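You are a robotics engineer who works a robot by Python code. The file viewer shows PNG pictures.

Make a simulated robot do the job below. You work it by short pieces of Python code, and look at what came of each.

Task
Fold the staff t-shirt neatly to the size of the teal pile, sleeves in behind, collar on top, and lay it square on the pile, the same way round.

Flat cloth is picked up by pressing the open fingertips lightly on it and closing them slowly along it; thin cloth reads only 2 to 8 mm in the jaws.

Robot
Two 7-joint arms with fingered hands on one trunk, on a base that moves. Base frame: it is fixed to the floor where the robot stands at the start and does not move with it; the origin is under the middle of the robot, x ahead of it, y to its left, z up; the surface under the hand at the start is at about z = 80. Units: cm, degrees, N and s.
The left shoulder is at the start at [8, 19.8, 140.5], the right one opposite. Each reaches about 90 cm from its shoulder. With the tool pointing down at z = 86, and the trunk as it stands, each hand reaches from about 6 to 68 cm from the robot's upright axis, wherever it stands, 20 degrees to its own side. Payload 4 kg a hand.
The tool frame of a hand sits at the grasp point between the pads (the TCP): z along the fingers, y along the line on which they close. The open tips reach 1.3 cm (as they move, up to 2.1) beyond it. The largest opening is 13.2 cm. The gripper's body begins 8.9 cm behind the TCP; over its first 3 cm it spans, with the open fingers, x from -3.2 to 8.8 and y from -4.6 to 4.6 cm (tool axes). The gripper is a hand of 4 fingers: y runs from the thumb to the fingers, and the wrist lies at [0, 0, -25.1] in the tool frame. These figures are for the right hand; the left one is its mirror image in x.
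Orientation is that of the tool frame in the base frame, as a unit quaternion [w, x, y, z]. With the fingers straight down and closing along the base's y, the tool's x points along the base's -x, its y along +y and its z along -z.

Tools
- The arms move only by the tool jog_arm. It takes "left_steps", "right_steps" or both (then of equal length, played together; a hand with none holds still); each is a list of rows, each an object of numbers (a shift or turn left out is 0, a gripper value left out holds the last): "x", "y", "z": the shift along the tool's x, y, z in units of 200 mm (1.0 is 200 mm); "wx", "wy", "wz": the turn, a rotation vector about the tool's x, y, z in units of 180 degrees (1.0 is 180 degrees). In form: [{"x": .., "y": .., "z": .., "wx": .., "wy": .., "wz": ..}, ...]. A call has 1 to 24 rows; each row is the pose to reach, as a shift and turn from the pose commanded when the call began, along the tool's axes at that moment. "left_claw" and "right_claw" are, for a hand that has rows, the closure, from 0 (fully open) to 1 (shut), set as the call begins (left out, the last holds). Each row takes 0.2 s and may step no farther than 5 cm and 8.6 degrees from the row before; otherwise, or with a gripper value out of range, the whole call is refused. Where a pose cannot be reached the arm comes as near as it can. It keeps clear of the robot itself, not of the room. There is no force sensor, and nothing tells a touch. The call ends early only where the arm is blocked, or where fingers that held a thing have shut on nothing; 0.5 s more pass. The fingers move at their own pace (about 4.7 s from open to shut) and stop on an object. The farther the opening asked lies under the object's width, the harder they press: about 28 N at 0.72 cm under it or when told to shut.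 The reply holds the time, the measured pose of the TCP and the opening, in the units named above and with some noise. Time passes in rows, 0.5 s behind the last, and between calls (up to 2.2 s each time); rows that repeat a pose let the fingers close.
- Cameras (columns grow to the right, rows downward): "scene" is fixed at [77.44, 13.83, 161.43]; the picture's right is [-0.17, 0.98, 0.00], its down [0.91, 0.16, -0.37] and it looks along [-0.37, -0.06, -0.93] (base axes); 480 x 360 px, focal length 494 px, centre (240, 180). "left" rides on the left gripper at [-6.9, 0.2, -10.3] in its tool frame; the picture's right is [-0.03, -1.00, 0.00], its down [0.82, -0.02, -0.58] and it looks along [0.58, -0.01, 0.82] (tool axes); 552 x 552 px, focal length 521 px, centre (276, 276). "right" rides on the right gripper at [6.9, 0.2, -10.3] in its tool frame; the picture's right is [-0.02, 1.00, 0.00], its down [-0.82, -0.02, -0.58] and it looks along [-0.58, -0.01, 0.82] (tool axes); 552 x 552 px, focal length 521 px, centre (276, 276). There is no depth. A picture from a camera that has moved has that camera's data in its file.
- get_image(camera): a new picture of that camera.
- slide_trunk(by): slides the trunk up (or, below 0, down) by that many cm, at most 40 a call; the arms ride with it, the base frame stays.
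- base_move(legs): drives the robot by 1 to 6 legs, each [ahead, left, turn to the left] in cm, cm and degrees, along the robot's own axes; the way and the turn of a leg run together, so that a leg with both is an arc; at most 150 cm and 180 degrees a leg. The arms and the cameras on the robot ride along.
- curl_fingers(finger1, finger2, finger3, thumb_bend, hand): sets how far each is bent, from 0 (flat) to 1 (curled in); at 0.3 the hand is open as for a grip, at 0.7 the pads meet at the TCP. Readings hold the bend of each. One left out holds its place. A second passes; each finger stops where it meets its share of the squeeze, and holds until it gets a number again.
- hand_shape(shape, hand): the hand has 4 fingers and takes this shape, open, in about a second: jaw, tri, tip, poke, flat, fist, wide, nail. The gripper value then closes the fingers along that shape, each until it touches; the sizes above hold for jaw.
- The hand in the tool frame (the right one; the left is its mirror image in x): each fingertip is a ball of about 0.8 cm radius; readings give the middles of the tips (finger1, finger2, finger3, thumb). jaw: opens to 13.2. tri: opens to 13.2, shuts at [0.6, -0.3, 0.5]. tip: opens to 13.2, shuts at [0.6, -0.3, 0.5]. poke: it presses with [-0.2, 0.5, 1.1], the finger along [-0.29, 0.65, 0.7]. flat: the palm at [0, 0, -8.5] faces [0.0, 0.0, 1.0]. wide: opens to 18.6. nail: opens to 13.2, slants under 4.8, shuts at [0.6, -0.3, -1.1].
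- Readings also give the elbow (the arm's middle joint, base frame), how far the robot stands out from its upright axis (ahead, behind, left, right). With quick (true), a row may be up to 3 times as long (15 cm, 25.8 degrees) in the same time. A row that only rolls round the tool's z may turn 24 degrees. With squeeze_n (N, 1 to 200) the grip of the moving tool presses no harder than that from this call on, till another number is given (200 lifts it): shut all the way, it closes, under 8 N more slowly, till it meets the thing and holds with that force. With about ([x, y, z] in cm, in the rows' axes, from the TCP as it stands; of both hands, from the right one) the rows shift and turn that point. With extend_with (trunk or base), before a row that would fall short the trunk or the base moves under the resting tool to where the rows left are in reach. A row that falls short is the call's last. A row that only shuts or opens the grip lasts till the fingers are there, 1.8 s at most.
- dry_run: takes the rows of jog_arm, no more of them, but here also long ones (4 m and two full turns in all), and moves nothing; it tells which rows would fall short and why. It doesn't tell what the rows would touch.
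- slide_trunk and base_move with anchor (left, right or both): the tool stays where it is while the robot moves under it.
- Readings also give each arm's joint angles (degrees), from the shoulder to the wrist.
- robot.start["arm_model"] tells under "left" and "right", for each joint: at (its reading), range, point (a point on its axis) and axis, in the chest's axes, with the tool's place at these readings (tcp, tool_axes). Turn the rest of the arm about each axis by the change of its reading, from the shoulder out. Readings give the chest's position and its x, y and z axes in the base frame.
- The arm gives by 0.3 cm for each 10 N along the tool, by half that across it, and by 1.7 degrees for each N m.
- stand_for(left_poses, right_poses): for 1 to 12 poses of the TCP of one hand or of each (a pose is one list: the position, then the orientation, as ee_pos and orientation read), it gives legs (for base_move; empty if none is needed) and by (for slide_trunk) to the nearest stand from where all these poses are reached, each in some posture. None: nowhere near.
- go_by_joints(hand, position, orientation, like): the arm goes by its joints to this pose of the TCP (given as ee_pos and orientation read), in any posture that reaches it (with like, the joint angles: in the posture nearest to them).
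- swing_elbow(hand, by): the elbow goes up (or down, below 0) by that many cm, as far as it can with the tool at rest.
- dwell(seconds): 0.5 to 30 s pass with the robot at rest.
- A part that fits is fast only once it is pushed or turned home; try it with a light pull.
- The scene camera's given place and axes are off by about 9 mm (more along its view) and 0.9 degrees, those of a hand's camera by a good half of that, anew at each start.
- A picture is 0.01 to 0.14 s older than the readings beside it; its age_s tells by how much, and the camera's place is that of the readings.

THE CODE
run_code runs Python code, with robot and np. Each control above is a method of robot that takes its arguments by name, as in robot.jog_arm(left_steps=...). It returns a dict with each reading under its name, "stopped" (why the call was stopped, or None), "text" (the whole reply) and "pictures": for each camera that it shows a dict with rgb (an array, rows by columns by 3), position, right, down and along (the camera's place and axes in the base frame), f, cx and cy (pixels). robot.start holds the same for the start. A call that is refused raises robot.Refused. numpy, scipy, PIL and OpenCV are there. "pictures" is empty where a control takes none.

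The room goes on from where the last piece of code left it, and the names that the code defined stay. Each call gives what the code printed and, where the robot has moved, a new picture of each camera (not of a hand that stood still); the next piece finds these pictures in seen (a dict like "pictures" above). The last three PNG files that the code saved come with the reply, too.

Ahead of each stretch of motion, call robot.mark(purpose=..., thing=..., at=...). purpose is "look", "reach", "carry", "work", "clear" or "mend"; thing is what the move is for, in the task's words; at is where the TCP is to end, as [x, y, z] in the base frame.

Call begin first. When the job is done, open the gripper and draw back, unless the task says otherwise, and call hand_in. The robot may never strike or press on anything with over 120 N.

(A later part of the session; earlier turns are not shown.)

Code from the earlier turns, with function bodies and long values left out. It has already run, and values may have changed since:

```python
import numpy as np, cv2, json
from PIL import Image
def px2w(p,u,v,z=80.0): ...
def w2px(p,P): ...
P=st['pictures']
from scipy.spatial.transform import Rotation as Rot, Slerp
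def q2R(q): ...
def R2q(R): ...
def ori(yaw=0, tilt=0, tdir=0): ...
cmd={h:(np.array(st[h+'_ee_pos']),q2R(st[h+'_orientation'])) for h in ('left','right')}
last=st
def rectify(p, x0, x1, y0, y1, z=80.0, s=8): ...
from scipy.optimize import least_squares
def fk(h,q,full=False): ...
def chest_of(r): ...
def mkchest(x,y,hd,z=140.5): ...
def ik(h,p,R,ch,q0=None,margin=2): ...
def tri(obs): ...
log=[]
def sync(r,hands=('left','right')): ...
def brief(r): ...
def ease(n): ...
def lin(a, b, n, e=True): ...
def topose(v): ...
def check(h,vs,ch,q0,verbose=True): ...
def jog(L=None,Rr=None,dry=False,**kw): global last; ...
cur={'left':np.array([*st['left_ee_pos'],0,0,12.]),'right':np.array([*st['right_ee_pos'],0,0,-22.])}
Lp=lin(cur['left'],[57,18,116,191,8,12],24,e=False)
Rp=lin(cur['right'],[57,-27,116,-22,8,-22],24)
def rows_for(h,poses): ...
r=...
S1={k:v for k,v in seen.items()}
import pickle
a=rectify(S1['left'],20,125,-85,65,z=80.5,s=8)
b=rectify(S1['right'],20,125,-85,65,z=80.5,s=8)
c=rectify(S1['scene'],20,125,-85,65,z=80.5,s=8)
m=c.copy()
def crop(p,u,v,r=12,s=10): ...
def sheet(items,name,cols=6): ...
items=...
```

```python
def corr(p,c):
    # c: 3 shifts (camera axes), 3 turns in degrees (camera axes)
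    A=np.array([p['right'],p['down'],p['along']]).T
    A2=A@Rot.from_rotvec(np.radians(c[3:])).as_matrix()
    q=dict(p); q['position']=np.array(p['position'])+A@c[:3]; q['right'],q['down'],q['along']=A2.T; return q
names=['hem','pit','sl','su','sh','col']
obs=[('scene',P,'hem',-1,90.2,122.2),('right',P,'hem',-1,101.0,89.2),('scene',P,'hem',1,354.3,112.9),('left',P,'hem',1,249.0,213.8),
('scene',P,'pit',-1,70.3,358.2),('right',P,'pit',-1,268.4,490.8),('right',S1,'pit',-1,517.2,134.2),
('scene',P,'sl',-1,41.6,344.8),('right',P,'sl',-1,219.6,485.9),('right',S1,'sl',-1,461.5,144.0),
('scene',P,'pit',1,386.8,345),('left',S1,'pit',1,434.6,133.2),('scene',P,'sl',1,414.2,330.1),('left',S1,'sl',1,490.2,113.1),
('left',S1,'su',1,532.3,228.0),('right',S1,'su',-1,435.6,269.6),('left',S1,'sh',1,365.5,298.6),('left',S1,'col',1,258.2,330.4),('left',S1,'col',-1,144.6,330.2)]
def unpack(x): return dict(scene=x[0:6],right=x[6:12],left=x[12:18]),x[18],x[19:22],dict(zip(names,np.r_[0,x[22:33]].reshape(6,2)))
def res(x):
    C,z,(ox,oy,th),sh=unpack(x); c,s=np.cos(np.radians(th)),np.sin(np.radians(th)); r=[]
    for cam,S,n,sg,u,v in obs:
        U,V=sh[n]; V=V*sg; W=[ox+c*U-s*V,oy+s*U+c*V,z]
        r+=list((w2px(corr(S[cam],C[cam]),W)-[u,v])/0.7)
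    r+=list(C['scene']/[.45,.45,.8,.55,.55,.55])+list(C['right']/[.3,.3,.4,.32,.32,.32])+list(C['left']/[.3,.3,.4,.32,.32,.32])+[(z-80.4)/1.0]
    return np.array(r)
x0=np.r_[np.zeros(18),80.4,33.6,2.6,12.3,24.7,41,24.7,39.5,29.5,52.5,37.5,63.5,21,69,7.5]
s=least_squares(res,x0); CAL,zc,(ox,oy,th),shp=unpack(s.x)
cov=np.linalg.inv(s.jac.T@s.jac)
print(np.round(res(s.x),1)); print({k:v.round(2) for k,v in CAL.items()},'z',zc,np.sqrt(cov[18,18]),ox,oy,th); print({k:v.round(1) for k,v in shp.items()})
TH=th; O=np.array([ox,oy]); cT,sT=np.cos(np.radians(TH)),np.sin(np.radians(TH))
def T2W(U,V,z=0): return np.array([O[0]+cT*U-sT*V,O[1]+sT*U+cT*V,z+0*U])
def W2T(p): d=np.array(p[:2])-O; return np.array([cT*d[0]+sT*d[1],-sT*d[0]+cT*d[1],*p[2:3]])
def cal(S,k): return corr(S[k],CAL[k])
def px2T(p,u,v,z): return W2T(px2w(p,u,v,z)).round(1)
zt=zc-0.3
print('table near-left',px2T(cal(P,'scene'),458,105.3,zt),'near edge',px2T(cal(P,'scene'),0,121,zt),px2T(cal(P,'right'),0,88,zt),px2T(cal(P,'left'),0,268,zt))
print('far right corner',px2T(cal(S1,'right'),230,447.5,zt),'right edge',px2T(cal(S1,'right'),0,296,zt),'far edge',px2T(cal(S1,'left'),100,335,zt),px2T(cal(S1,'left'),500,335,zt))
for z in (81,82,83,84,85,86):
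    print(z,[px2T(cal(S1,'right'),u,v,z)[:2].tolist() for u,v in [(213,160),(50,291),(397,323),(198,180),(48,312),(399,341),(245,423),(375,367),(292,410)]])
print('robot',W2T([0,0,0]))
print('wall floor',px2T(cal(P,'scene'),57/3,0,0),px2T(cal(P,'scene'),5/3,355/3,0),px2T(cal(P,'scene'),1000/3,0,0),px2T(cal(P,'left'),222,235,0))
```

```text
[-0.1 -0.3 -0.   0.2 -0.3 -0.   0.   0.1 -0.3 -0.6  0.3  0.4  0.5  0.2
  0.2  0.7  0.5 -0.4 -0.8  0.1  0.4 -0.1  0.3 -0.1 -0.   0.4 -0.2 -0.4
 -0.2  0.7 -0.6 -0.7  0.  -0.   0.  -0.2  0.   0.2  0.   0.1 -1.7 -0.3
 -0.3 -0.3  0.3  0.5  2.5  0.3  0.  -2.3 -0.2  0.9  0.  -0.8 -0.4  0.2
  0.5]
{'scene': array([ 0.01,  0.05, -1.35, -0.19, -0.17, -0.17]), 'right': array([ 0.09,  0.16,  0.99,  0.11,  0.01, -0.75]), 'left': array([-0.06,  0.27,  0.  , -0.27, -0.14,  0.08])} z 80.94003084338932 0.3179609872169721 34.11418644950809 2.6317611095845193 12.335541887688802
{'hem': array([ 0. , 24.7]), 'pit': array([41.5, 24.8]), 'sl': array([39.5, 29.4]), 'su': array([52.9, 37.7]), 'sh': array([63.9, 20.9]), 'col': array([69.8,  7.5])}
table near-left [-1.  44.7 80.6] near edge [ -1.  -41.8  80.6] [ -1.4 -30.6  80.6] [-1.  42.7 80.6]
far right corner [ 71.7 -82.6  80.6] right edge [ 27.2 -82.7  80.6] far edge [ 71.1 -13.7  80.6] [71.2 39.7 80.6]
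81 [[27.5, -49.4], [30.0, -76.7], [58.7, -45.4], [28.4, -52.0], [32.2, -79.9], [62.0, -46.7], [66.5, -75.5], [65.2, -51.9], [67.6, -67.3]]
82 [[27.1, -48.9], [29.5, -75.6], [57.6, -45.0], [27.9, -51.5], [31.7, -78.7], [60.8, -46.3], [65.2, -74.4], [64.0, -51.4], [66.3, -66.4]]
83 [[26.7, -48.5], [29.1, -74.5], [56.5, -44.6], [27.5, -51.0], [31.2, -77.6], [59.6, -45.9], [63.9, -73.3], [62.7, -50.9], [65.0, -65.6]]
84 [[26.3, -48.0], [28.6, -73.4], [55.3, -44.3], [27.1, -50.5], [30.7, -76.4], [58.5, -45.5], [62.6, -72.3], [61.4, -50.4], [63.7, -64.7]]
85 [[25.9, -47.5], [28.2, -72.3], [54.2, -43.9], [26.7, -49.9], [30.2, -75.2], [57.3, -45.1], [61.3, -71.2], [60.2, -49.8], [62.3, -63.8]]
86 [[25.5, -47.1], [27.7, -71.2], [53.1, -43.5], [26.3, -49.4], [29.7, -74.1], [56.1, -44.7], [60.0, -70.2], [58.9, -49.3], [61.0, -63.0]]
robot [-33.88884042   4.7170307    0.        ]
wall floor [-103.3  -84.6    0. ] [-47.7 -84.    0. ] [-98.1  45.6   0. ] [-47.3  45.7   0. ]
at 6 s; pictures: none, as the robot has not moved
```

```python
import time
def tv(v):
    # table-frame (U,V,z,yaw,tilt,tdir) -> base-frame vector
    p=T2W(v[0],v[1],v[2]); return np.array([p[0],p[1],v[2],v[3]+TH,v[4],v[5]+TH])
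def vt(v):
    p=W2T(v[:3]); return np.array([p[0],p[1],v[2],v[3]-TH,v[4],v[5]-TH])
def stance(U,V,hd,z=140.5):
    p=T2W(U,V); return mkchest(p[0],p[1],hd+TH,z)
def segd(a,b,c,d):
    t=np.linspace(0,1,12)[:,None]; A=a+(b-a)*t; B=c+(d-c)*t
    return np.linalg.norm(A[:,None]-B[None],axis=-1).min()
def chain(h,q):
    p,R,pts=fk(h,q,True); return [pts[1],pts[2],pts[3],pts[5],p-R[:,2]*9,p]
def armgap(ql,qr):
    a=chain('left',ql); b=chain('right',qr)
    return min(segd(a[i],a[i+1],b[j],b[j+1]) for i in range(5) for j in range(5))
def evalpath(ch,Ls,Rs,ql=None,qr=None,pr=False):
    ql=np.array([0,0,60,60,110,155,20.]) if ql is None else ql; qr=np.array([0,-40,85,70,120,150,30.]) if qr is None else qr
    el=er=0; g=1e9
    for a,b in zip(Ls,Rs):
        ql,e1,e2=ik('left',*topose(tv(a)),ch,ql); qr,e3,e4=ik('right',*topose(tv(b)),ch,qr)
        el=max(el,e1+e2); er=max(er,e3+e4); gg=armgap(ql,qr); g=min(g,gg)
        if pr: print(ql.round(0),round(e1+e2,1),qr.round(0),round(e3+e4,1),round(gg,1))
    return round(el,1),round(er,1),round(g,1)
t=time.time()
for tilt in (0,15):
  Ls=[(50.5,-33,81,180,tilt,0),(50.5,-13.5,98,180,tilt,0),(50.5,6,82,180,tilt,0)]
  Rs=[(3,-22,81,0,0,0),(3,-13.5,90,0,0,0),(3,-5,82,0,0,0)]
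  for stc in [(-17,-8,-35,140),(-17,-8,-35,130),(-17,-8,-35,122),(-14,-8,-30,130),(-14,-8,-30,124),(-17,-12,-30,128),(-20,-15,-25,126),(-16,-4,-40,126)]:
    print(tilt,stc,evalpath(stance(*stc),Ls,Rs))
print(time.time()-t)
```

```text
0 (-17, -8, -35, 140) (np.float64(9.0), np.float64(0.0), np.float64(17.6))
0 (-17, -8, -35, 130) (np.float64(2.4), np.float64(0.0), np.float64(10.8))
0 (-17, -8, -35, 122) (np.float64(0.0), np.float64(4.2), np.float64(8.7))
0 (-14, -8, -30, 130) (np.float64(1.5), np.float64(0.0), np.float64(11.8))
0 (-14, -8, -30, 124) (np.float64(0.0), np.float64(0.8), np.float64(10.2))
0 (-17, -12, -30, 128) (np.float64(0.5), np.float64(0.0), np.float64(7.9))
0 (-20, -15, -25, 126) (np.float64(3.5), np.float64(0.0), np.float64(6.8))
0 (-16, -4, -40, 126) (np.float64(0.3), np.float64(0.0), np.float64(11.3))
15 (-17, -8, -35, 140) (np.float64(2.8), np.float64(0.0), np.float64(13.8))
15 (-17, -8, -35, 130) (np.float64(0.0), np.float64(0.0), np.float64(9.4))
15 (-17, -8, -35, 122) (np.float64(0.0), np.float64(4.2), np.float64(8.8))
15 (-14, -8, -30, 130) (np.float64(0.0), np.float64(0.0), np.float64(10.7))
15 (-14, -8, -30, 124) (np.float64(0.0), np.float64(0.8), np.float64(10.1))
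15 (-17, -12, -30, 128) (np.float64(0.0), np.float64(0.0), np.float64(6.8))
15 (-20, -15, -25, 126) (np.float64(0.0), np.float64(0.0), np.float64(5.5))
15 (-16, -4, -40, 126) (np.float64(0.0), np.float64(0.0), np.float64(11.1))
4.159841775894165
at 6 s; pictures: none, as the robot has not moved
```

```python
import itertools
out=[]
t=time.time()
for tilt in (0,15):
  Ls=[(50.5,-33,81,180,tilt,0),(50.5,6,82,180,tilt,0)]
  Rs=[(3,-22,81,0,0,0),(3,-5,82,0,0,0)]
  res_=[]
  for U,V,hd,z in itertools.product((-12,-16),(-4,1,6),(-25,-35,-45),(128,135)):
    e=evalpath(stance(U,V,hd,z),Ls,Rs); res_.append(((U,V,hd,z),tuple(float(a) for a in e)))
  res_.sort(key=lambda a:(a[1][0]+a[1][1])*3-a[1][2])
  print(tilt); [print(a) for a in res_[:9]]
print(time.time()-t)
```

```text
0
((-12, 1, -45, 128), (0.0, 0.0, 15.3))
((-12, -4, -45, 135), (0.0, 0.0, 14.5))
((-12, -4, -35, 128), (0.0, 0.0, 13.5))
((-12, -4, -45, 128), (0.0, 0.0, 10.5))
((-16, -4, -45, 128), (0.0, 0.0, 10.4))
((-16, -4, -45, 135), (3.0, 0.0, 14.8))
((-16, -4, -35, 128), (3.8, 0.0, 13.4))
((-16, -4, -35, 135), (7.8, 0.0, 16.8))
((-16, 6, -45, 135), (12.8, 0.0, 30.4))
15
((-12, 6, -45, 128), (0.0, 0.0, 19.9))
((-12, 1, -35, 128), (0.0, 0.0, 17.9))
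((-12, 1, -45, 135), (0.0, 0.0, 15.9))
((-12, -4, -25, 128), (0.0, 0.0, 15.6))
((-12, 1, -45, 128), (0.0, 0.0, 14.9))
((-16, 1, -45, 128), (0.0, 0.0, 14.4))
((-12, -4, -35, 135), (0.0, 0.0, 14.3))
((-12, -4, -35, 128), (0.0, 0.0, 13.0))
((-16, -4, -35, 128), (0.0, 0.0, 12.7))
7.787791013717651
at 6 s; pictures: none, as the robot has not moved
```

```python
def pl(v):
    p,R=topose(tv(v)); return [float(a) for a in (*p,*R2q(R))]
def sf(Ls=None,Rs=None):
    a={}
    if Ls: a['left_poses']=[pl(v) for v in Ls]
    if Rs: a['right_poses']=[pl(v) for v in Rs]
    r=robot.stand_for(**a); print(r['text']); return r
r=sf([(50.5,-33,81,180,0,0),(50.5,6,82,180,0,0)],[(3,-22,81,0,0,0),(3,-5,82,0,0,0)])
r=sf([(50.5,-33,81,180,15,0),(50.5,6,82,180,15,0)],[(3,-22,81,0,0,0),(3,-5,82,0,0,0)])
r=sf([(66,10,81,180,0,0)],[(66,-10,81,0,0,0)])
r=sf([(60,10,81,180,0,0)],[(60,-10,81,0,0,0)])
r=sf([(66,10,81,180,25,0)],[(66,-10,81,0,25,0)])
print(r.keys())
print([px2T(cal(P,'right'),u,v,0) for u,v in [(0,85),(150,45),(310,2),(0,0)]])
```

```text
legs: [[37.5, -22.5, 0.0]]
by: -10.0
legs: [[37.5, -22.5, 0.0]]
by: -10.0
legs: [[37.5, -7.5, 0.0], [0.0, 0.0, 15.0]]
by: -30.0
legs: [[37.5, -7.5, 0.0], [0.0, 0.0, 15.0]]
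by: -30.0
legs: [[37.5, -7.5, 0.0], [0.0, 0.0, 15.0]]
by: -20.0
dict_keys(['stopped', 'text', 'legs', 'by', 'pictures'])
[array([ 10.1, -76.6,   0. ]), array([  9.9, -43.1,   0. ]), array([  9.7, -10.4,   0. ]), array([ -4.2, -68.3,   0. ])]
at 6 s; pictures: scene
```

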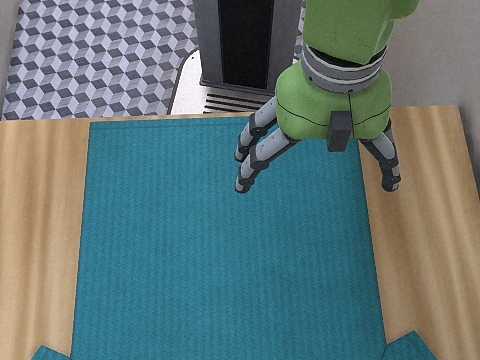

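```python
def vdry(stc,Ls,Rs,pre=True):
    # dry run of table-frame poses as if the robot stood at stc
    c,C=stance(*stc); c0,C0=chest_of(last); hd0=np.degrees(np.arctan2(C0[1,0],C0[0,0])); dh=hd0-(stc[2]+TH)
    Rz=Rot.from_euler('z',dh,degrees=True)
    def m(v):
        w=tv(v); p=Rz.apply(w[:3]-c)+c0; return np.array([*p,w[3]+dh,w[4],w[5]+dh])
    a={}
    if Ls: a['left_steps']=rows_for('left',[topose(m(v)) for v in Ls])
    if Rs: a['right_steps']=rows_for('right',[topose(m(v)) for v in Rs])
    r=robot.dry_run(**a); print(stc,'\n'.join(l for l in r['text'].split('\n') if 'fingertips' not in l))
Ls=[(51.5,-32.4,90,180,0,0),(51.5,-32.4,81.5,180,0,0),(51.5,-24,93,180,0,0),(51.5,-13.5,96,180,0,0),(51.5,-4,91,180,10,-90),(51.5,2,83.5,180,20,-90),(51.5,9,83.5,180,20,-90),(51.5,11,92,180,20,-90)]
Rs=[(3.2,-21,90,0,0,0),(3.2,-21,81.5,0,0,0),(3.2,-17,85.5,0,0,0),(3.2,-13.5,87,0,0,0),(3.2,-11,85,0,0,0),(3.2,-9.7,83.5,0,0,0),(3.2,-3,83.5,0,0,0),(3.2,-3,91,0,0,0)]
for stc in [(-12,-1,-40,128),(-12,-3,-35,128),(-11,0,-38,128),(-10,-1,-33,128),(-10,-3,-28,128),(-9,-2,-28,130)]:
    print(evalpath(stance(*stc),Ls,Rs)); vdry(stc,Ls,Rs)
```

```text
(np.float64(0.0), np.float64(0.0), np.float64(11.9))
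(-12, -1, -40, 128) right hand would fall short: row 1 (row 1: joint 3, 6 at its end (1 is at the shoulder); short by 28.3 cm and 44.0 degrees; another posture of the arm reaches the last pose; with extend_with the robot looks for a place from which the rows are in reach)
(np.float64(0.6), np.float64(0.0), np.float64(11.7))
(-12, -3, -35, 128) left hand would fall short: row 2 (row 2: the arm is stretched; short by 0.7 cm and 0.0 degrees; another posture of the arm reaches the last pose; with extend_with the robot looks for a place from which the rows are in reach)
right hand would fall short: row 1 (row 1: joint 3, 6 at its end (1 is at the shoulder); short by 30.3 cm and 41.0 degrees; another posture of the arm reaches the last pose; with extend_with the robot looks for a place from which the rows are in reach)
(np.float64(1.0), np.float64(0.0), np.float64(13.3))
(-11, 0, -38, 128) left hand would fall short: row 2 (row 2: the arm is stretched; short by 1.2 cm and 0.0 degrees; another posture of the arm reaches the last pose; with extend_with the robot looks for a place from which the rows are in reach)
right hand would fall short: row 1 (row 1: joint 3, 6 at its end (1 is at the shoulder); short by 27.5 cm and 42.0 degrees; another posture of the arm reaches the last pose; with extend_with the robot looks for a place from which the rows are in reach)
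(np.float64(1.5), np.float64(0.5), np.float64(13.9))
(-10, -1, -33, 128) left hand would fall short: row 2 (row 2: the arm is stretched; short by 2.7 cm and 0.0 degrees; another posture of the arm reaches the last pose; with extend_with the robot looks for a place from which the rows are in reach)
right hand would fall short: row 1 (row 1: joint 3, 6 at its end (1 is at the shoulder); short by 30.4 cm and 41.0 degrees; another posture of the arm reaches the last pose; with extend_with the robot looks for a place from which the rows are in reach)
(np.float64(2.2), np.float64(0.9), np.float64(13.6))
(-10, -3, -28, 128) left hand would fall short: row 2 (row 2: the arm is stretched; short by 4.3 cm and 0.0 degrees; another posture of the arm reaches the last pose; with extend_with the robot looks for a place from which the rows are in reach)
right hand would fall short: row 1 (row 1: joint 3, 6 at its end (1 is at the shoulder); short by 32.6 cm and 39.0 degrees; another posture of the arm reaches the last pose; with extend_with the robot looks for a place from which the rows are in reach)
(np.float64(3.2), np.float64(0.0), np.float64(14.4))
(-9, -2, -28, 130) left hand would fall short: row 2 (row 2: the arm is stretched; short by 6.3 cm and 0.0 degrees; another posture of the arm reaches the last pose; with extend_with the robot looks for a place from which the rows are in reach)
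at 6 s; pictures: scene
```

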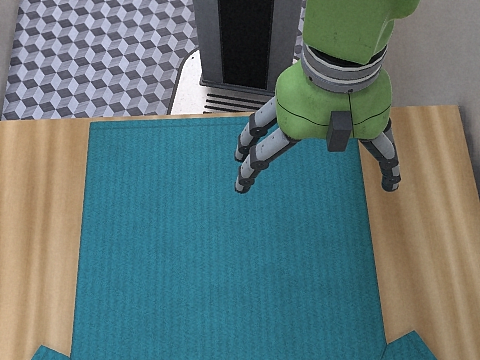

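```python
print(evalpath(stance(-12,-1,-40,128),Ls,Rs,pr=True))
ch0=mkchest(0,0,0,140.5)
print('max z (shoulder 140.5) by distance from shoulder, tool down / tilt 15 / tilt -15')
for d in (12,16,20,24,28,32,36,40,45,50,55,60,63):
    o=[]
    for tilt in (0,15,-15):
        q=np.array([0,-40,85,70,120,150,30.]); ok=[]
        for z in np.arange(80,125,2.):
            q,e1,e2=ik('right',[8+d,-19.8,z],ori(0,tilt,0),ch0,q,margin=1)
            if e1+e2<0.15: ok.append(z)
        o.append((min(ok),max(ok)) if ok else None)
    print(d,[None if a is None else (int(a[0]),int(a[1])) for a in o])
```

```text
[ -3.  54.  12.  33. 138. 121.  91.] 0.0 [-41. -64.  79. 100. 114. 155.  25.] 0.0 24.5
[ -3.  68.  -9.  21. 152.  95. 104.] 0.0 [-41. -54.  59. 101. 130. 134.  41.] 0.0 27.9
[  4.  29.  51.  26. 131. 133.  78.] 0.0 [-51. -57.  68. 100. 123. 144.  44.] 0.0 23.2
[ 13.  11.  75.  24. 124. 142.  61.] 0.0 [-59. -57.  71.  98. 119. 149.  48.] 0.0 21.7
[ 29.  -5.  77.  37. 140. 135.  54.] 0.0 [-65. -51.  65.  98. 121. 146.  56.] 0.0 20.4
[ 42.  -7.  67.  39. 158. 123.  49.] 0.0 [-68. -48.  61.  97. 123. 144.  61.] 0.0 18.9
[ 51.  -6.  68.  35. 156. 126.  38.] 0.0 [-80. -39.  60.  91. 121. 146.  71.] 0.0 12.2
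[ 53.  -5.  82.  29. 146. 140.  29.] 0.0 [-80. -51.  86.  81. 111. 158.  61.] 0.0 11.9
(np.float64(0.0), np.float64(0.0), np.float64(11.9))
max z (shoulder 140.5) by distance from shoulder, tool down / tilt 15 / tilt -15
12 [(80, 102), (80, 96), (80, 94)]
16 [(80, 102), (80, 110), (80, 96)]
20 [(80, 102), (80, 110), (80, 98)]
24 [(80, 106), (80, 112), (80, 98)]
28 [(80, 106), (80, 114), (80, 98)]
32 [(80, 106), (80, 114), (80, 100)]
36 [(80, 106), (80, 114), (80, 102)]
40 [(80, 108), (80, 116), (80, 106)]
45 [(80, 114), (80, 118), (80, 110)]
50 [(80, 120), (80, 124), (86, 112)]
55 [(82, 124), (80, 124), (98, 118)]
60 [(92, 124), (82, 124), None]
63 [(102, 124), (86, 124), None]
at 6 s; pictures: none, as the robot has not moved
```

```python
def mk(tl):
  Ls=[(45,-22,98,180,tl,0),(48,-28,94,180,tl,0),(51.5,-32.4,88,180,tl,0),(51.5,-32.4,81.5,180,tl,0),(51.5,-24,93,180,tl,0),(51.5,-13.5,96,180,tl,0),(51.5,-4,91,180,12,-50),(51.5,2,83.5,180,20,-80),(51.5,9,83.5,180,20,-80),(51.5,11,92,180,20,-80)]
  Rs=[(15,-48,95,-40,0,0),(7,-30,90,-15,0,0),(3.2,-21,87,0,0,0),(3.2,-21,81.5,0,0,0),(3.2,-17,85.5,0,0,0),(3.2,-13.5,87,0,0,0),(3.2,-11,85,0,0,0),(3.2,-9.7,83.5,0,0,0),(3.2,-3,83.5,0,0,0),(3.2,-3,89,0,0,0)]
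  return Ls,Rs
for tl,stc in [(0,(-11,-1,-42,128)),(6,(-11,0,-40,129)),(8,(-11,2,-42,129)),(8,(-11,0,-38,130))]:
    Ls,Rs=mk(tl); print(tl,evalpath(stance(*stc),Ls,Rs)); vdry(stc,Ls,Rs)
```

```text
0 (np.float64(0.0), np.float64(0.0), np.float64(10.5))
(-11, -1, -42, 128) every row is in reach
6 (np.float64(0.0), np.float64(0.0), np.float64(12.5))
(-11, 0, -40, 129) every row is in reach
8 (np.float64(0.0), np.float64(0.0), np.float64(13.9))
(-11, 2, -42, 129) every row is in reach
8 (np.float64(0.0), np.float64(0.0), np.float64(13.4))
(-11, 0, -38, 130) every row is in reach
at 6 s; pictures: scene
```

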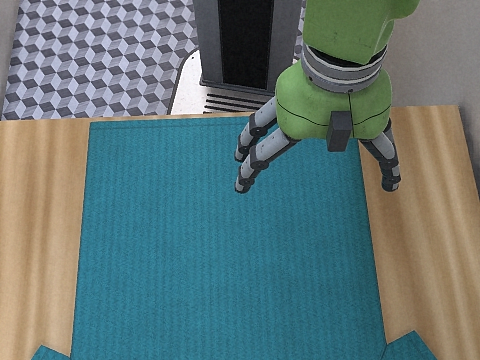

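```python
def basepose(r):
    c,C=chest_of(r); return c[0],c[1],np.degrees(np.arctan2(C[1,0],C[0,0]))
def leg_to(U,V,hd,r=None):
    x,y,h=basepose(r or last); p=T2W(U,V); d=Rot.from_euler('z',-h,degrees=True).apply([p[0]-x,p[1]-y,0])[:2]
    t=np.radians(hd+TH-h)
    if abs(t)>1e-3: d=np.linalg.solve(np.array([[np.sin(t),-(1-np.cos(t))],[1-np.cos(t),np.sin(t)]])/t,d)
    return [float(d[0]),float(d[1]),float(np.degrees(t))]
def ride(r0,r1):
    # carry the commanded poses along with a base or trunk move
    global last
    a=basepose(r0); b=basepose(r1); dh=b[2]-a[2]
    for h in ('left','right'):
        cur[h]=np.array([*r1[h+'_ee_pos'],cur[h][3]+dh,cur[h][4],cur[h][5]+dh])
    sync(r1); last=r1; log.append(r1)
def where(r=None):
    r=r or last; x,y,h=basepose(r); print('t',r['clock'],'stand',W2T([x,y]).round(1),round(h-TH,1),'z',r['chest position'][2],'stopped',r['stopped'])
    for k in ('left','right'):
        R=q2R(r[k+'_orientation']); e=np.degrees((R.inv()*topose(cur[k])[1]).magnitude())
        print(k,W2T(r[k+'_ee_pos']).round(2),'cmd',vt(cur[k]).round(2),'oerr',round(e,1),'w',r[k+'_gripper_width'],'q',r[k+'_joint angles'])
leg=leg_to(-11.5,0,-41); print(leg)
robot.mark(purpose='reach',thing='right hem corner and right sleeve of the staff t-shirt',at=T2W(3.2,-21,81.5).round(1).tolist())
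r0=last; r=robot.base_move(legs=[leg]); ride(r0,r); print(r['text']); where()
if not r['stopped']:
    r0=last; r=robot.slide_trunk(by=129-r['chest position'][2]); ride(r0,r); where()
```

```text
[21.964871903759335, 5.836112967135511, -28.6644581123112]
clock: 8.6
left_ee_pos: [81.16, -12.16, 115.93]
left_orientation: [0.009, 0.985, -0.159, 0.068]
left_gripper_width: 13.18
left_shape: jaw
left_bend: [0.3, 0.3, 0.3, 0.3]
left_fingertips: [[-1.75, 7.34, 0.47], [1.75, 7.4, 0.62], [1.77, -7.43, 0.5], [-1.83, -7.41, 0.52]]
left_joint angles: [-3.1, 4.7, 79.2, 42.3, 102.2, 165.2, 27.2]
left_elbow: [54.7, 3.5, 125.9]
right_ee_pos: [59.2, -51.44, 115.93]
right_orientation: [0.062, 0.431, 0.9, -0.031]
right_gripper_width: 13.18
right_shape: jaw
right_bend: [0.3, 0.3, 0.3, 0.3]
right_fingertips: [[1.76, 7.45, 0.48], [-1.81, 7.38, 0.46], [-1.8, -7.4, 0.54], [1.81, -7.38, 0.5]]
right_joint angles: [7.4, 5.8, 79.8, 39.6, 106.2, 161.0, 31.9]
right_elbow: [34.9, -32.3, 126.4]
trunk travel left (down, up): [-81.8, 2.2]
robot x, y, heading: [22.79, 0.2, -29.1]
stands out: [63.0, 28.0, 28.0, 36.0]
chest position: [23.05, -0.28, 140.84]
chest axes: [[0.8726, -0.4885, -0.0045], [0.4885, 0.8726, 0.0002], [0.0038, -0.0023, 1.0]]
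t 8.6 stand [-11.4  -0.5] -41.6 z 140.84 stopped None
left [ 42.8  -24.5  115.93] cmd [ 42.8  -24.5  115.93 149.42   8.   -29.58] oerr 0.2 w 13.18 q [-3.1, 4.7, 79.2, 42.3, 102.2, 165.2, 27.2]
right [ 12.95 -58.18 115.93] cmd [ 12.95 -58.18 115.93 -63.58   8.   -63.58] oerr 0.2 w 13.18 q [7.4, 5.8, 79.8, 39.6, 106.2, 161.0, 31.9]
t 10.5 stand [-11.7  -0.3] -41.6 z 129.41 stopped None
left [ 42.63 -24.34 104.22] cmd [ 42.63 -24.34 104.22 149.42   8.   -29.58] oerr 0.1 w 13.18 q [-3.1, 4.6, 77.9, 43.8, 102.1, 165.3, 27.1]
right [ 12.74 -58.05 104.18] cmd [ 12.74 -58.05 104.18 -63.58   8.   -63.58] oerr 0.1 w 13.18 q [7.5, 5.8, 78.2, 41.4, 105.7, 161.5, 31.3]
at 11 s; pictures: scene, right, left
```

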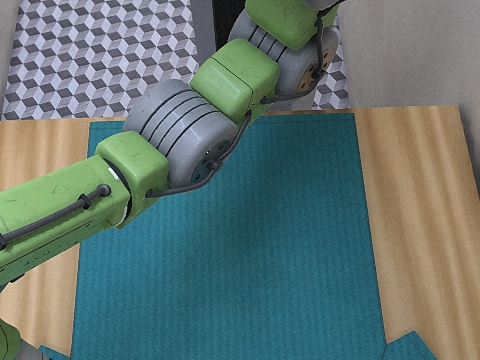

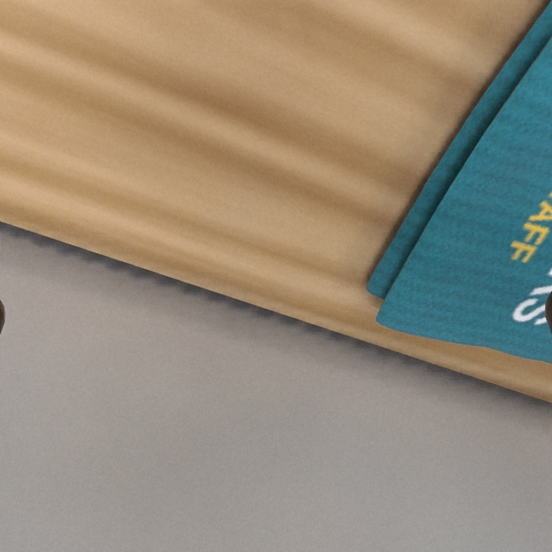

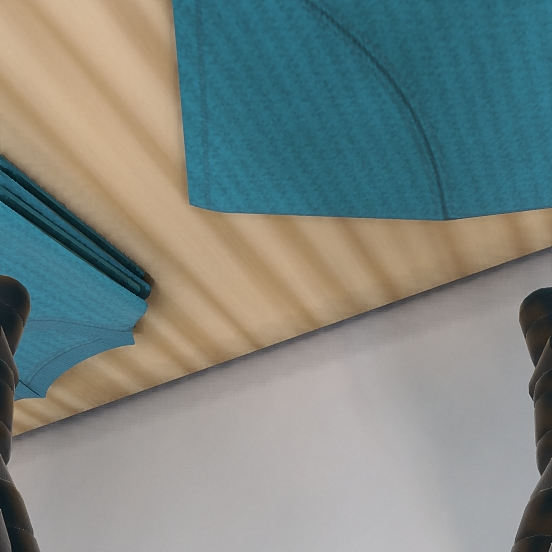

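```python
S2=dict(seen)
Image.fromarray(S2['left']['rgb']).rotate(180).resize((1380,1380),Image.BICUBIC).save('left_big.png')
Image.fromarray(S2['right']['rgb']).rotate(180).resize((1104,1104),Image.BICUBIC).save('right_big.png')
sheet([(S2['left'],189,206),(S2['left'],444,219),(S2['left'],134,345),(S2['left'],46,398),(S2['left'],146,299),(S2['left'],152,287),
(S1['right'],375,367),(S1['right'],292,410),(S1['right'],399,341),(S1['right'],397,323),(S2['right'],377,321),(S2['right'],367,292)],'sheet.png')
print(px2T(cal(S2,'left'),189,206,zc),px2T(cal(S2,'left'),444,219,zc))
```

```text
[ 52.9 -38.   80.9] [ 63.8 -21.3  80.9]
at 11 s; pictures: left_big.png, right_big.png, sheet.png
```

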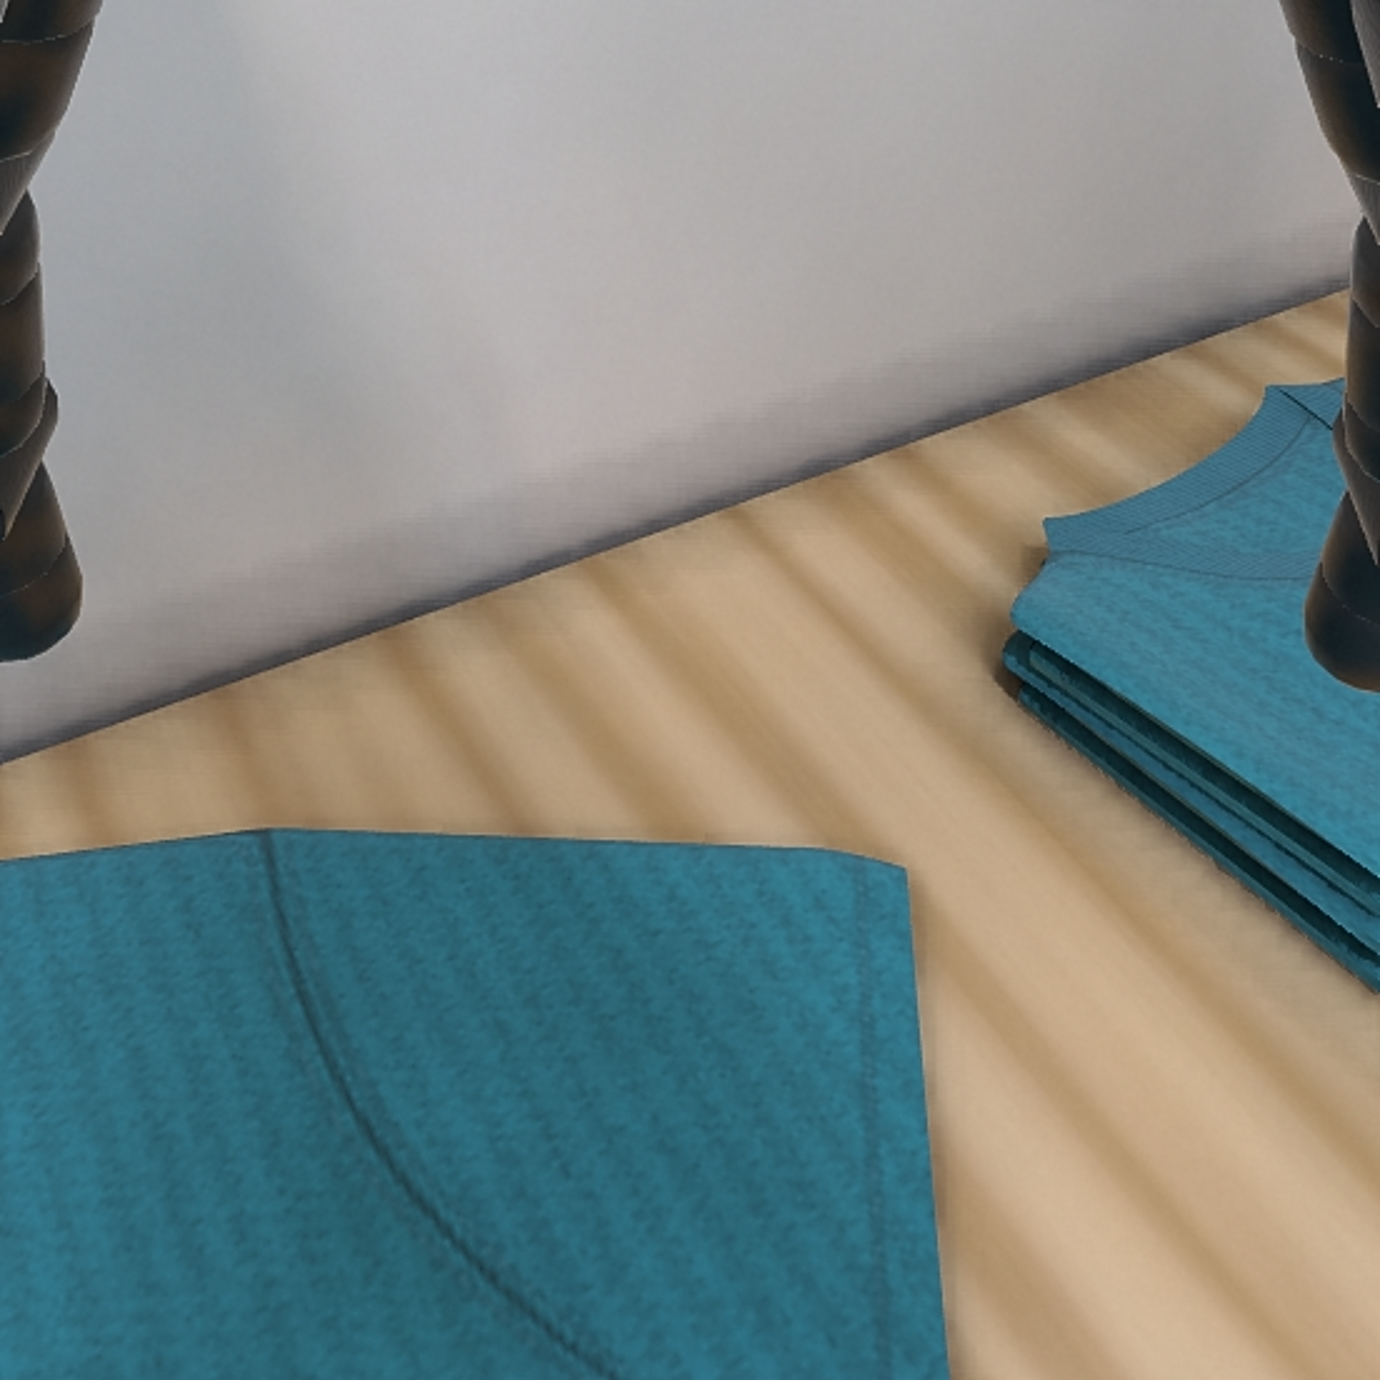

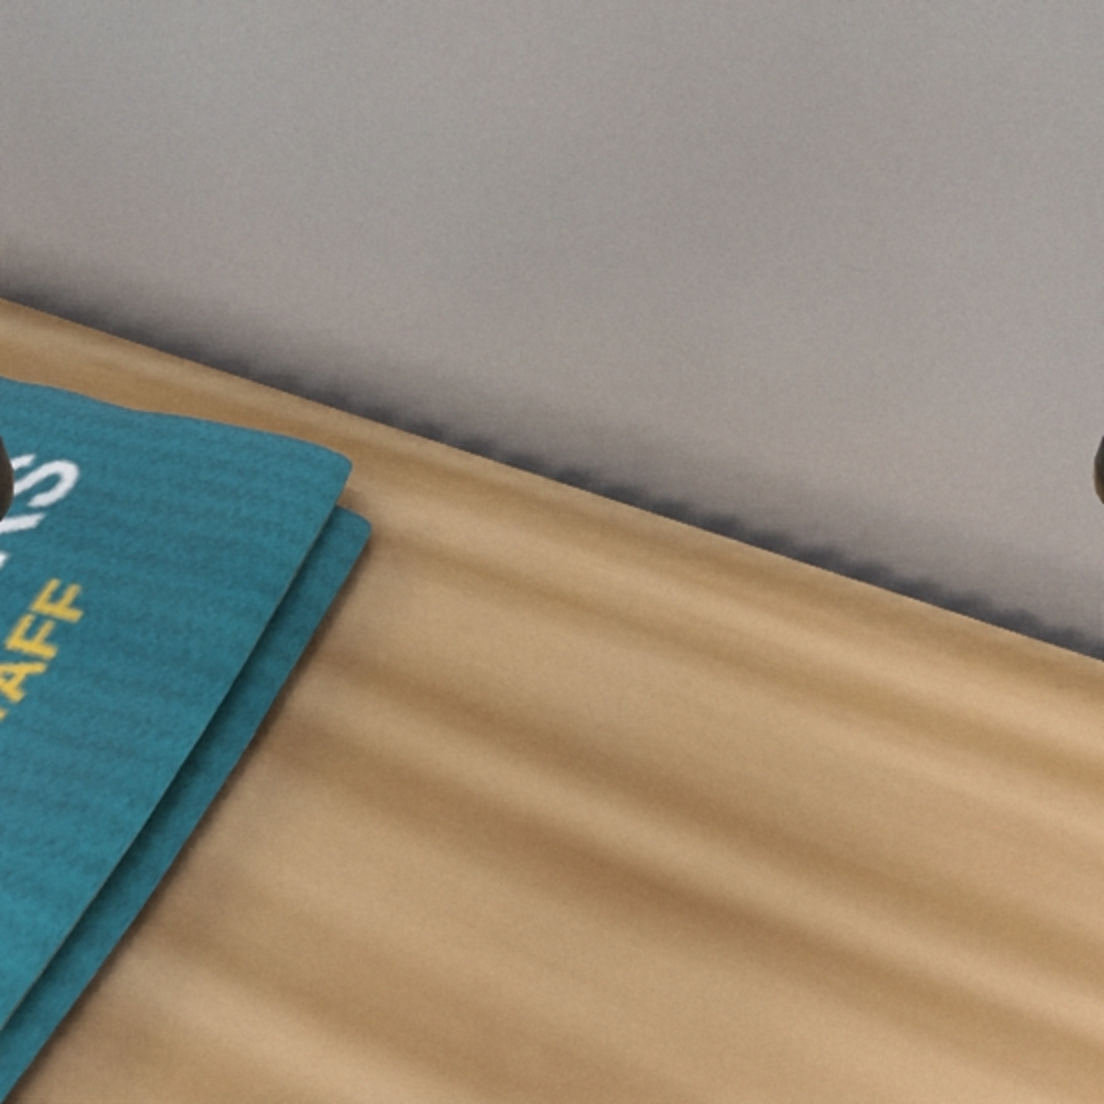

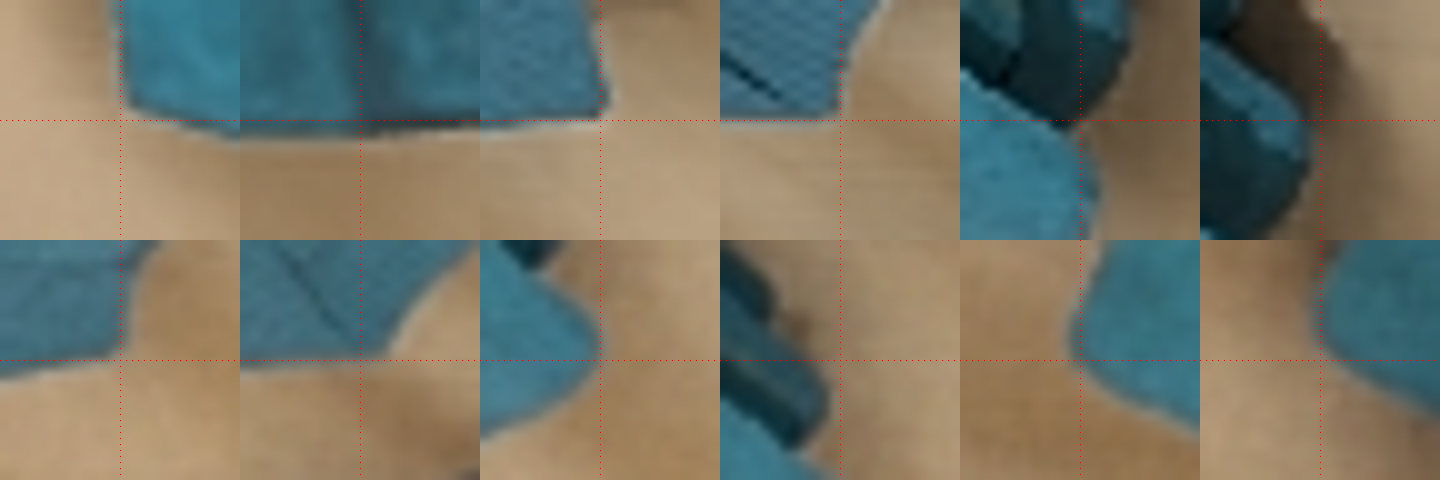

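```python
obs+=[('left',S2,'su',-1,189.3,204.7),('left',S2,'sh',-1,444.2,220.3)]
free={'pcolL':[('left',S2,134.6,344.8),('right',S1,375.3,366.5)],'pcolR':[('left',S2,46,398),('right',S1,294,410)],
 'pnearR':[('right',S2,376,320.5),('right',S1,48,312.5)],'pfarL':[('left',S2,146.5,302),('right',S1,399,340)]}
edge=[('scene',P,0,121,'n'),('scene',P,450,105.5,'n'),('right',P,0,88,'n'),('left',P,0,268,'n'),('right',S1,0,296,'r'),('right',S1,230,447.5,'r'),('right',S2,0,221.5,'r'),('right',S2,552,403,'r'),
 ('right',S1,230,447.5,'f'),('left',S1,100,335,'f'),('left',S1,500,335,'f'),('left',S2,552,246.5,'f'),('left',S2,14,436,'f')]
def res2(x):
    r=list(res(x[:33])); C,z,(ox,oy,th),sh=unpack(x); c,s=np.cos(np.radians(th)),np.sin(np.radians(th))
    for i,(k,v) in enumerate(free.items()):
        for cam,S,u,w in v: r+=list((w2px(corr(S[cam],C[cam]),x[37+3*i:40+3*i])-[u,w])/1.2)
    for cam,S,u,w,e in edge:
        p=px2w(corr(S[cam],C[cam]),u,w,x[33])[:2]-[ox,oy]; U=c*p[0]+s*p[1]; V=-s*p[0]+c*p[1]
        r.append({'n':U-x[34],'f':U-x[35],'r':V-x[36]}[e]/0.3)
    r.append((z-x[33]-0.3)/0.2)
    return np.array(r)
x0=np.r_[s.x,80.5,-1,71.3,-82.6,T2W(62.7,-50.9,83),T2W(65,-65.6,83),T2W(31,-77.6,83),T2W(59.6,-46,83)]
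s2=least_squares(res2,x0); CAL,zc,(ox,oy,th),shp=unpack(s2.x); cov=np.linalg.inv(s2.jac.T@s2.jac)
print(np.round(res2(s2.x),1)); print({k:v.round(2) for k,v in CAL.items()},'z',zc,np.sqrt(cov[18,18]),s2.x[33:37],'origin',W2T([ox,oy]),th-TH); print({k:v.round(1) for k,v in shp.items()})
for i,k in enumerate(free): print(k,W2T(s2.x[37+3*i:40+3*i]).round(1),np.sqrt(cov[39+3*i,39+3*i]).round(2))
```

```text
[-0.2  0.3 -0.  -0.1 -0.2  0.5 -0.   0.  -0.6 -0.8  0.6  0.6  0.5  0.2
 -0.   0.4  0.6 -0.3 -1.   0.2  0.7 -0.3  0.1 -0.2  0.2  0.1 -0.6 -0.3
 -0.5  0.6 -0.9  0.3  0.7 -0.  -0.   0.1 -0.  -0.1  0.1 -0.5  0.4 -0.1
 -0.  -0.5 -1.7 -0.6 -0.3 -0.3  0.   0.3  3.   0.4 -0.4 -2.2  0.   0.6
 -0.6 -1.1 -0.6 -0.4  0.3  0.  -0.1 -0.   0.1 -0.   0.3 -0.  -0.4 -0.
 -0.1 -0.   0.2 -0.2  1.1  0.2 -1.6  0.2  0.2 -0.6  0.2 -0.4 -0.2  0.2
  0.4  0.   0.5 -0.3 -0.2 -0.   0.1]
{'scene': array([-0.01, -0.2 , -1.39, -0.34, -0.19, -0.18]), 'right': array([ 0.01,  0.08,  1.19,  0.14, -0.13, -0.69]), 'left': array([ 0.01,  0.18, -0.24, -0.35, -0.18, -0.14])} z 80.722336008373 0.2969923036858754 [ 80.39372288  -1.1934729   71.53494186 -82.78092005] origin [-0.0410375  -0.06744006] 0.012090337087165892
{'hem': array([ 0. , 24.8]), 'pit': array([41.5, 24.9]), 'sl': array([39.5, 29.6]), 'su': array([52.9, 38. ]), 'sh': array([64.1, 21.1]), 'col': array([70.3,  7.6])}
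pcolL [ 62.5 -51.   82.8] 0.47
pcolR [ 65.4 -65.8  82.4] 0.49
pnearR [ 30.7 -76.9  83.6] 0.64
pfarL [ 57.7 -45.4  83.9] 0.44
at 11 s; pictures: none, as the robot has not moved
```

```python
from scipy.interpolate import PchipInterpolator, CubicSpline
def path(h,way,n,ts=None,e=True):
    # way: table-frame waypoints after the present commanded pose; returns base-frame vectors
    W=np.array([cur[h]]+[tv(v) for v in way],float)
    # lean as a vector, so that its direction blends smoothly
    X=np.c_[W[:,:4],W[:,4]*np.cos(np.radians(W[:,5])),W[:,4]*np.sin(np.radians(W[:,5]))]
    if ts is None:
        d=np.linalg.norm(np.diff(X[:,:3],axis=0),axis=1)+1e-3; ts=np.cumsum(d)/d.sum()
    f=PchipInterpolator(np.r_[0,ts],X); Y=f(ease(n) if e else np.arange(1,n+1)/n)
    return [np.array([*y[:4],np.hypot(y[4],y[5]),np.degrees(np.arctan2(y[5],y[4]))]) for y in Y]
def test(L,Rr):
    ch=chest_of(last); ql=np.array(last['left_joint angles']); qr=np.array(last['right_joint angles']); g=1e9; el=er=0
    n=len(L) if L is not None else len(Rr)
    for i in range(n):
        if L is not None: ql,a,b=ik('left',*topose(L[i]),ch,ql,margin=0.5); el=max(el,a+b)
        if Rr is not None: qr,a,b=ik('right',*topose(Rr[i]),ch,qr,margin=0.5); er=max(er,a+b)
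        g=min(g,armgap(ql,qr))
    for h,X in (('left',L),('right',Rr)):
        if X is None: continue
        ps=[cmd[h]]+[topose(v) for v in X]
        print(h,'max step',round(max(np.linalg.norm(a[0]-b[0]) for a,b in zip(ps,ps[1:])),2),round(max(np.degrees((a[1].inv()*b[1]).magnitude()) for a,b in zip(ps,ps[1:])),1),end='; ')
    print('ik',round(el,2),round(er,2),'gap',round(g,1))
    a={}
    if L is not None: a['left_steps']=rows_for('left',[topose(v) for v in L])
    if Rr is not None: a['right_steps']=rows_for('right',[topose(v) for v in Rr])
    t=robot.dry_run(**a)['text']; t='\n'.join(l for l in t.split('\n') if 'fingertips' not in l); print(t)
    return 'short' not in t
Lp=path('left',[(49,-30.5,94,170,6,-8),(51.5,-32.5,85.5,180,6,0)],16,ts=[0.6,1])
Rp=path('right',[(8,-41,94.5,-35,3,-60),(3.5,-26,88.5,-9,0,0),(2.8,-21,85.5,0,0,0)],16,ts=[0.45,0.83,1])
if test(Lp,Rp):
    r=jog(Lp,Rp,left_claw=0.635,right_claw=0.635); where(); print(r['left_fingertips'],r['right_fingertips'],r['left_bend'])
```

```text
left max step 1.72 2.5; right max step 3.6 5.6; ik 0.0 0.0 gap 25.0
every row is in reach
t 14.2 stand [-11.7  -0.2] -41.6 z 129.39 stopped None
left [ 51.48 -32.5   85.41] cmd [ 51.5 -32.5  85.5 180.    6.   -0. ] oerr 0.4 w 4.74 q [-3.5, 46.1, 12.4, 35.6, 140.7, 109.4, 99.6]
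right [  2.86 -20.9   85.62] cmd [  2.8  -21.    85.5    0.     0.   -12.34] oerr 0.3 w 4.74 q [-39.8, -57.5, 65.0, 101.6, 126.2, 139.9, 34.3]
[[-1.78, 3.15, 0.48], [1.81, 3.19, 0.51], [1.82, -3.29, 0.51], [-1.85, -3.22, 0.46]] [[1.79, 3.22, 0.66], [-1.81, 3.17, 0.57], [-1.9, -3.22, 0.55], [1.86, -3.25, 0.46]] [0.55, 0.55, 0.55, 0.56]
at 14 s; pictures: scene, right, left
```

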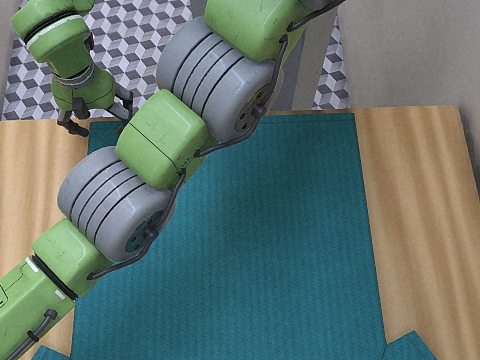

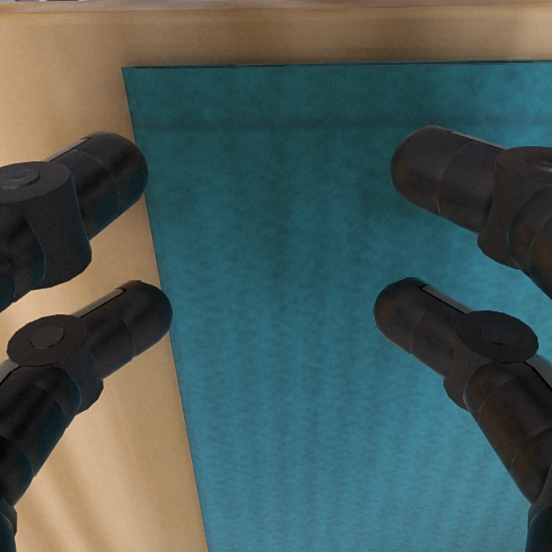

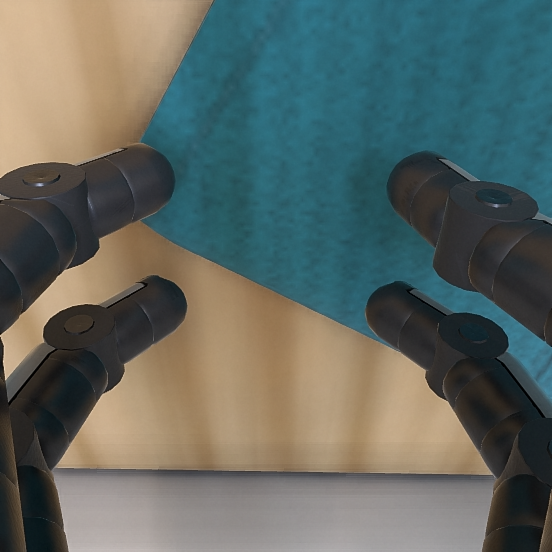

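```python
S3=dict(seen); R3=last
def tipsW(r,h): return np.array(r[h+'_ee_pos'])+q2R(r[h+'_orientation']).apply(np.array(r[h+'_fingertips']))
ims=[]
for h in ('right','left'):
    im=cv2.resize(S3[h]['rgb'],None,fx=2,fy=2,interpolation=cv2.INTER_CUBIC)
    im=(255*(im/255.)**0.6).astype(np.uint8)
    for p,col in ((S3[h],(255,0,0)),(cal(S3,h),(255,255,0))):
        for t in tipsW(R3,h):
            u=w2px(p,t); d=(t-p['position'])@np.array(p['along']); cv2.circle(im,(int(u[0]*2),int(u[1]*2)),int(2*0.8*p['f']/d),col,1)
    ims.append(im[:800]); 
Image.fromarray(np.vstack(ims)).save('tips.png')
for z in (80,80.4,80.8): print(z,px2T(cal(S3,'right'),122,68,z),px2T(cal(S3,'right'),552,60,z),px2T(S3['right'],122,68,z),px2T(cal(S3,'left'),300,472,z-0.3),px2T(cal(S3,'left'),213,0,z))
```

```text
80 [  0.2 -25.1  80. ] [  0.2 -13.3  80. ] [ -0.3 -25.2  80. ] [ 72.8 -30.7  79.7] [ 47.2 -34.4  80. ]
80.4 [  0.1 -25.   80.4] [  0.1 -13.5  80.4] [ -0.4 -25.1  80.4] [ 72.  -30.7  80.1] [ 47.1 -34.4  80.4]
80.8 [  0.  -24.8  80.8] [ -0.  -13.7  80.8] [ -0.5 -25.   80.8] [ 71.3 -30.8  80.5] [ 47.  -34.3  80.8]
at 14 s; pictures: tips.png
```

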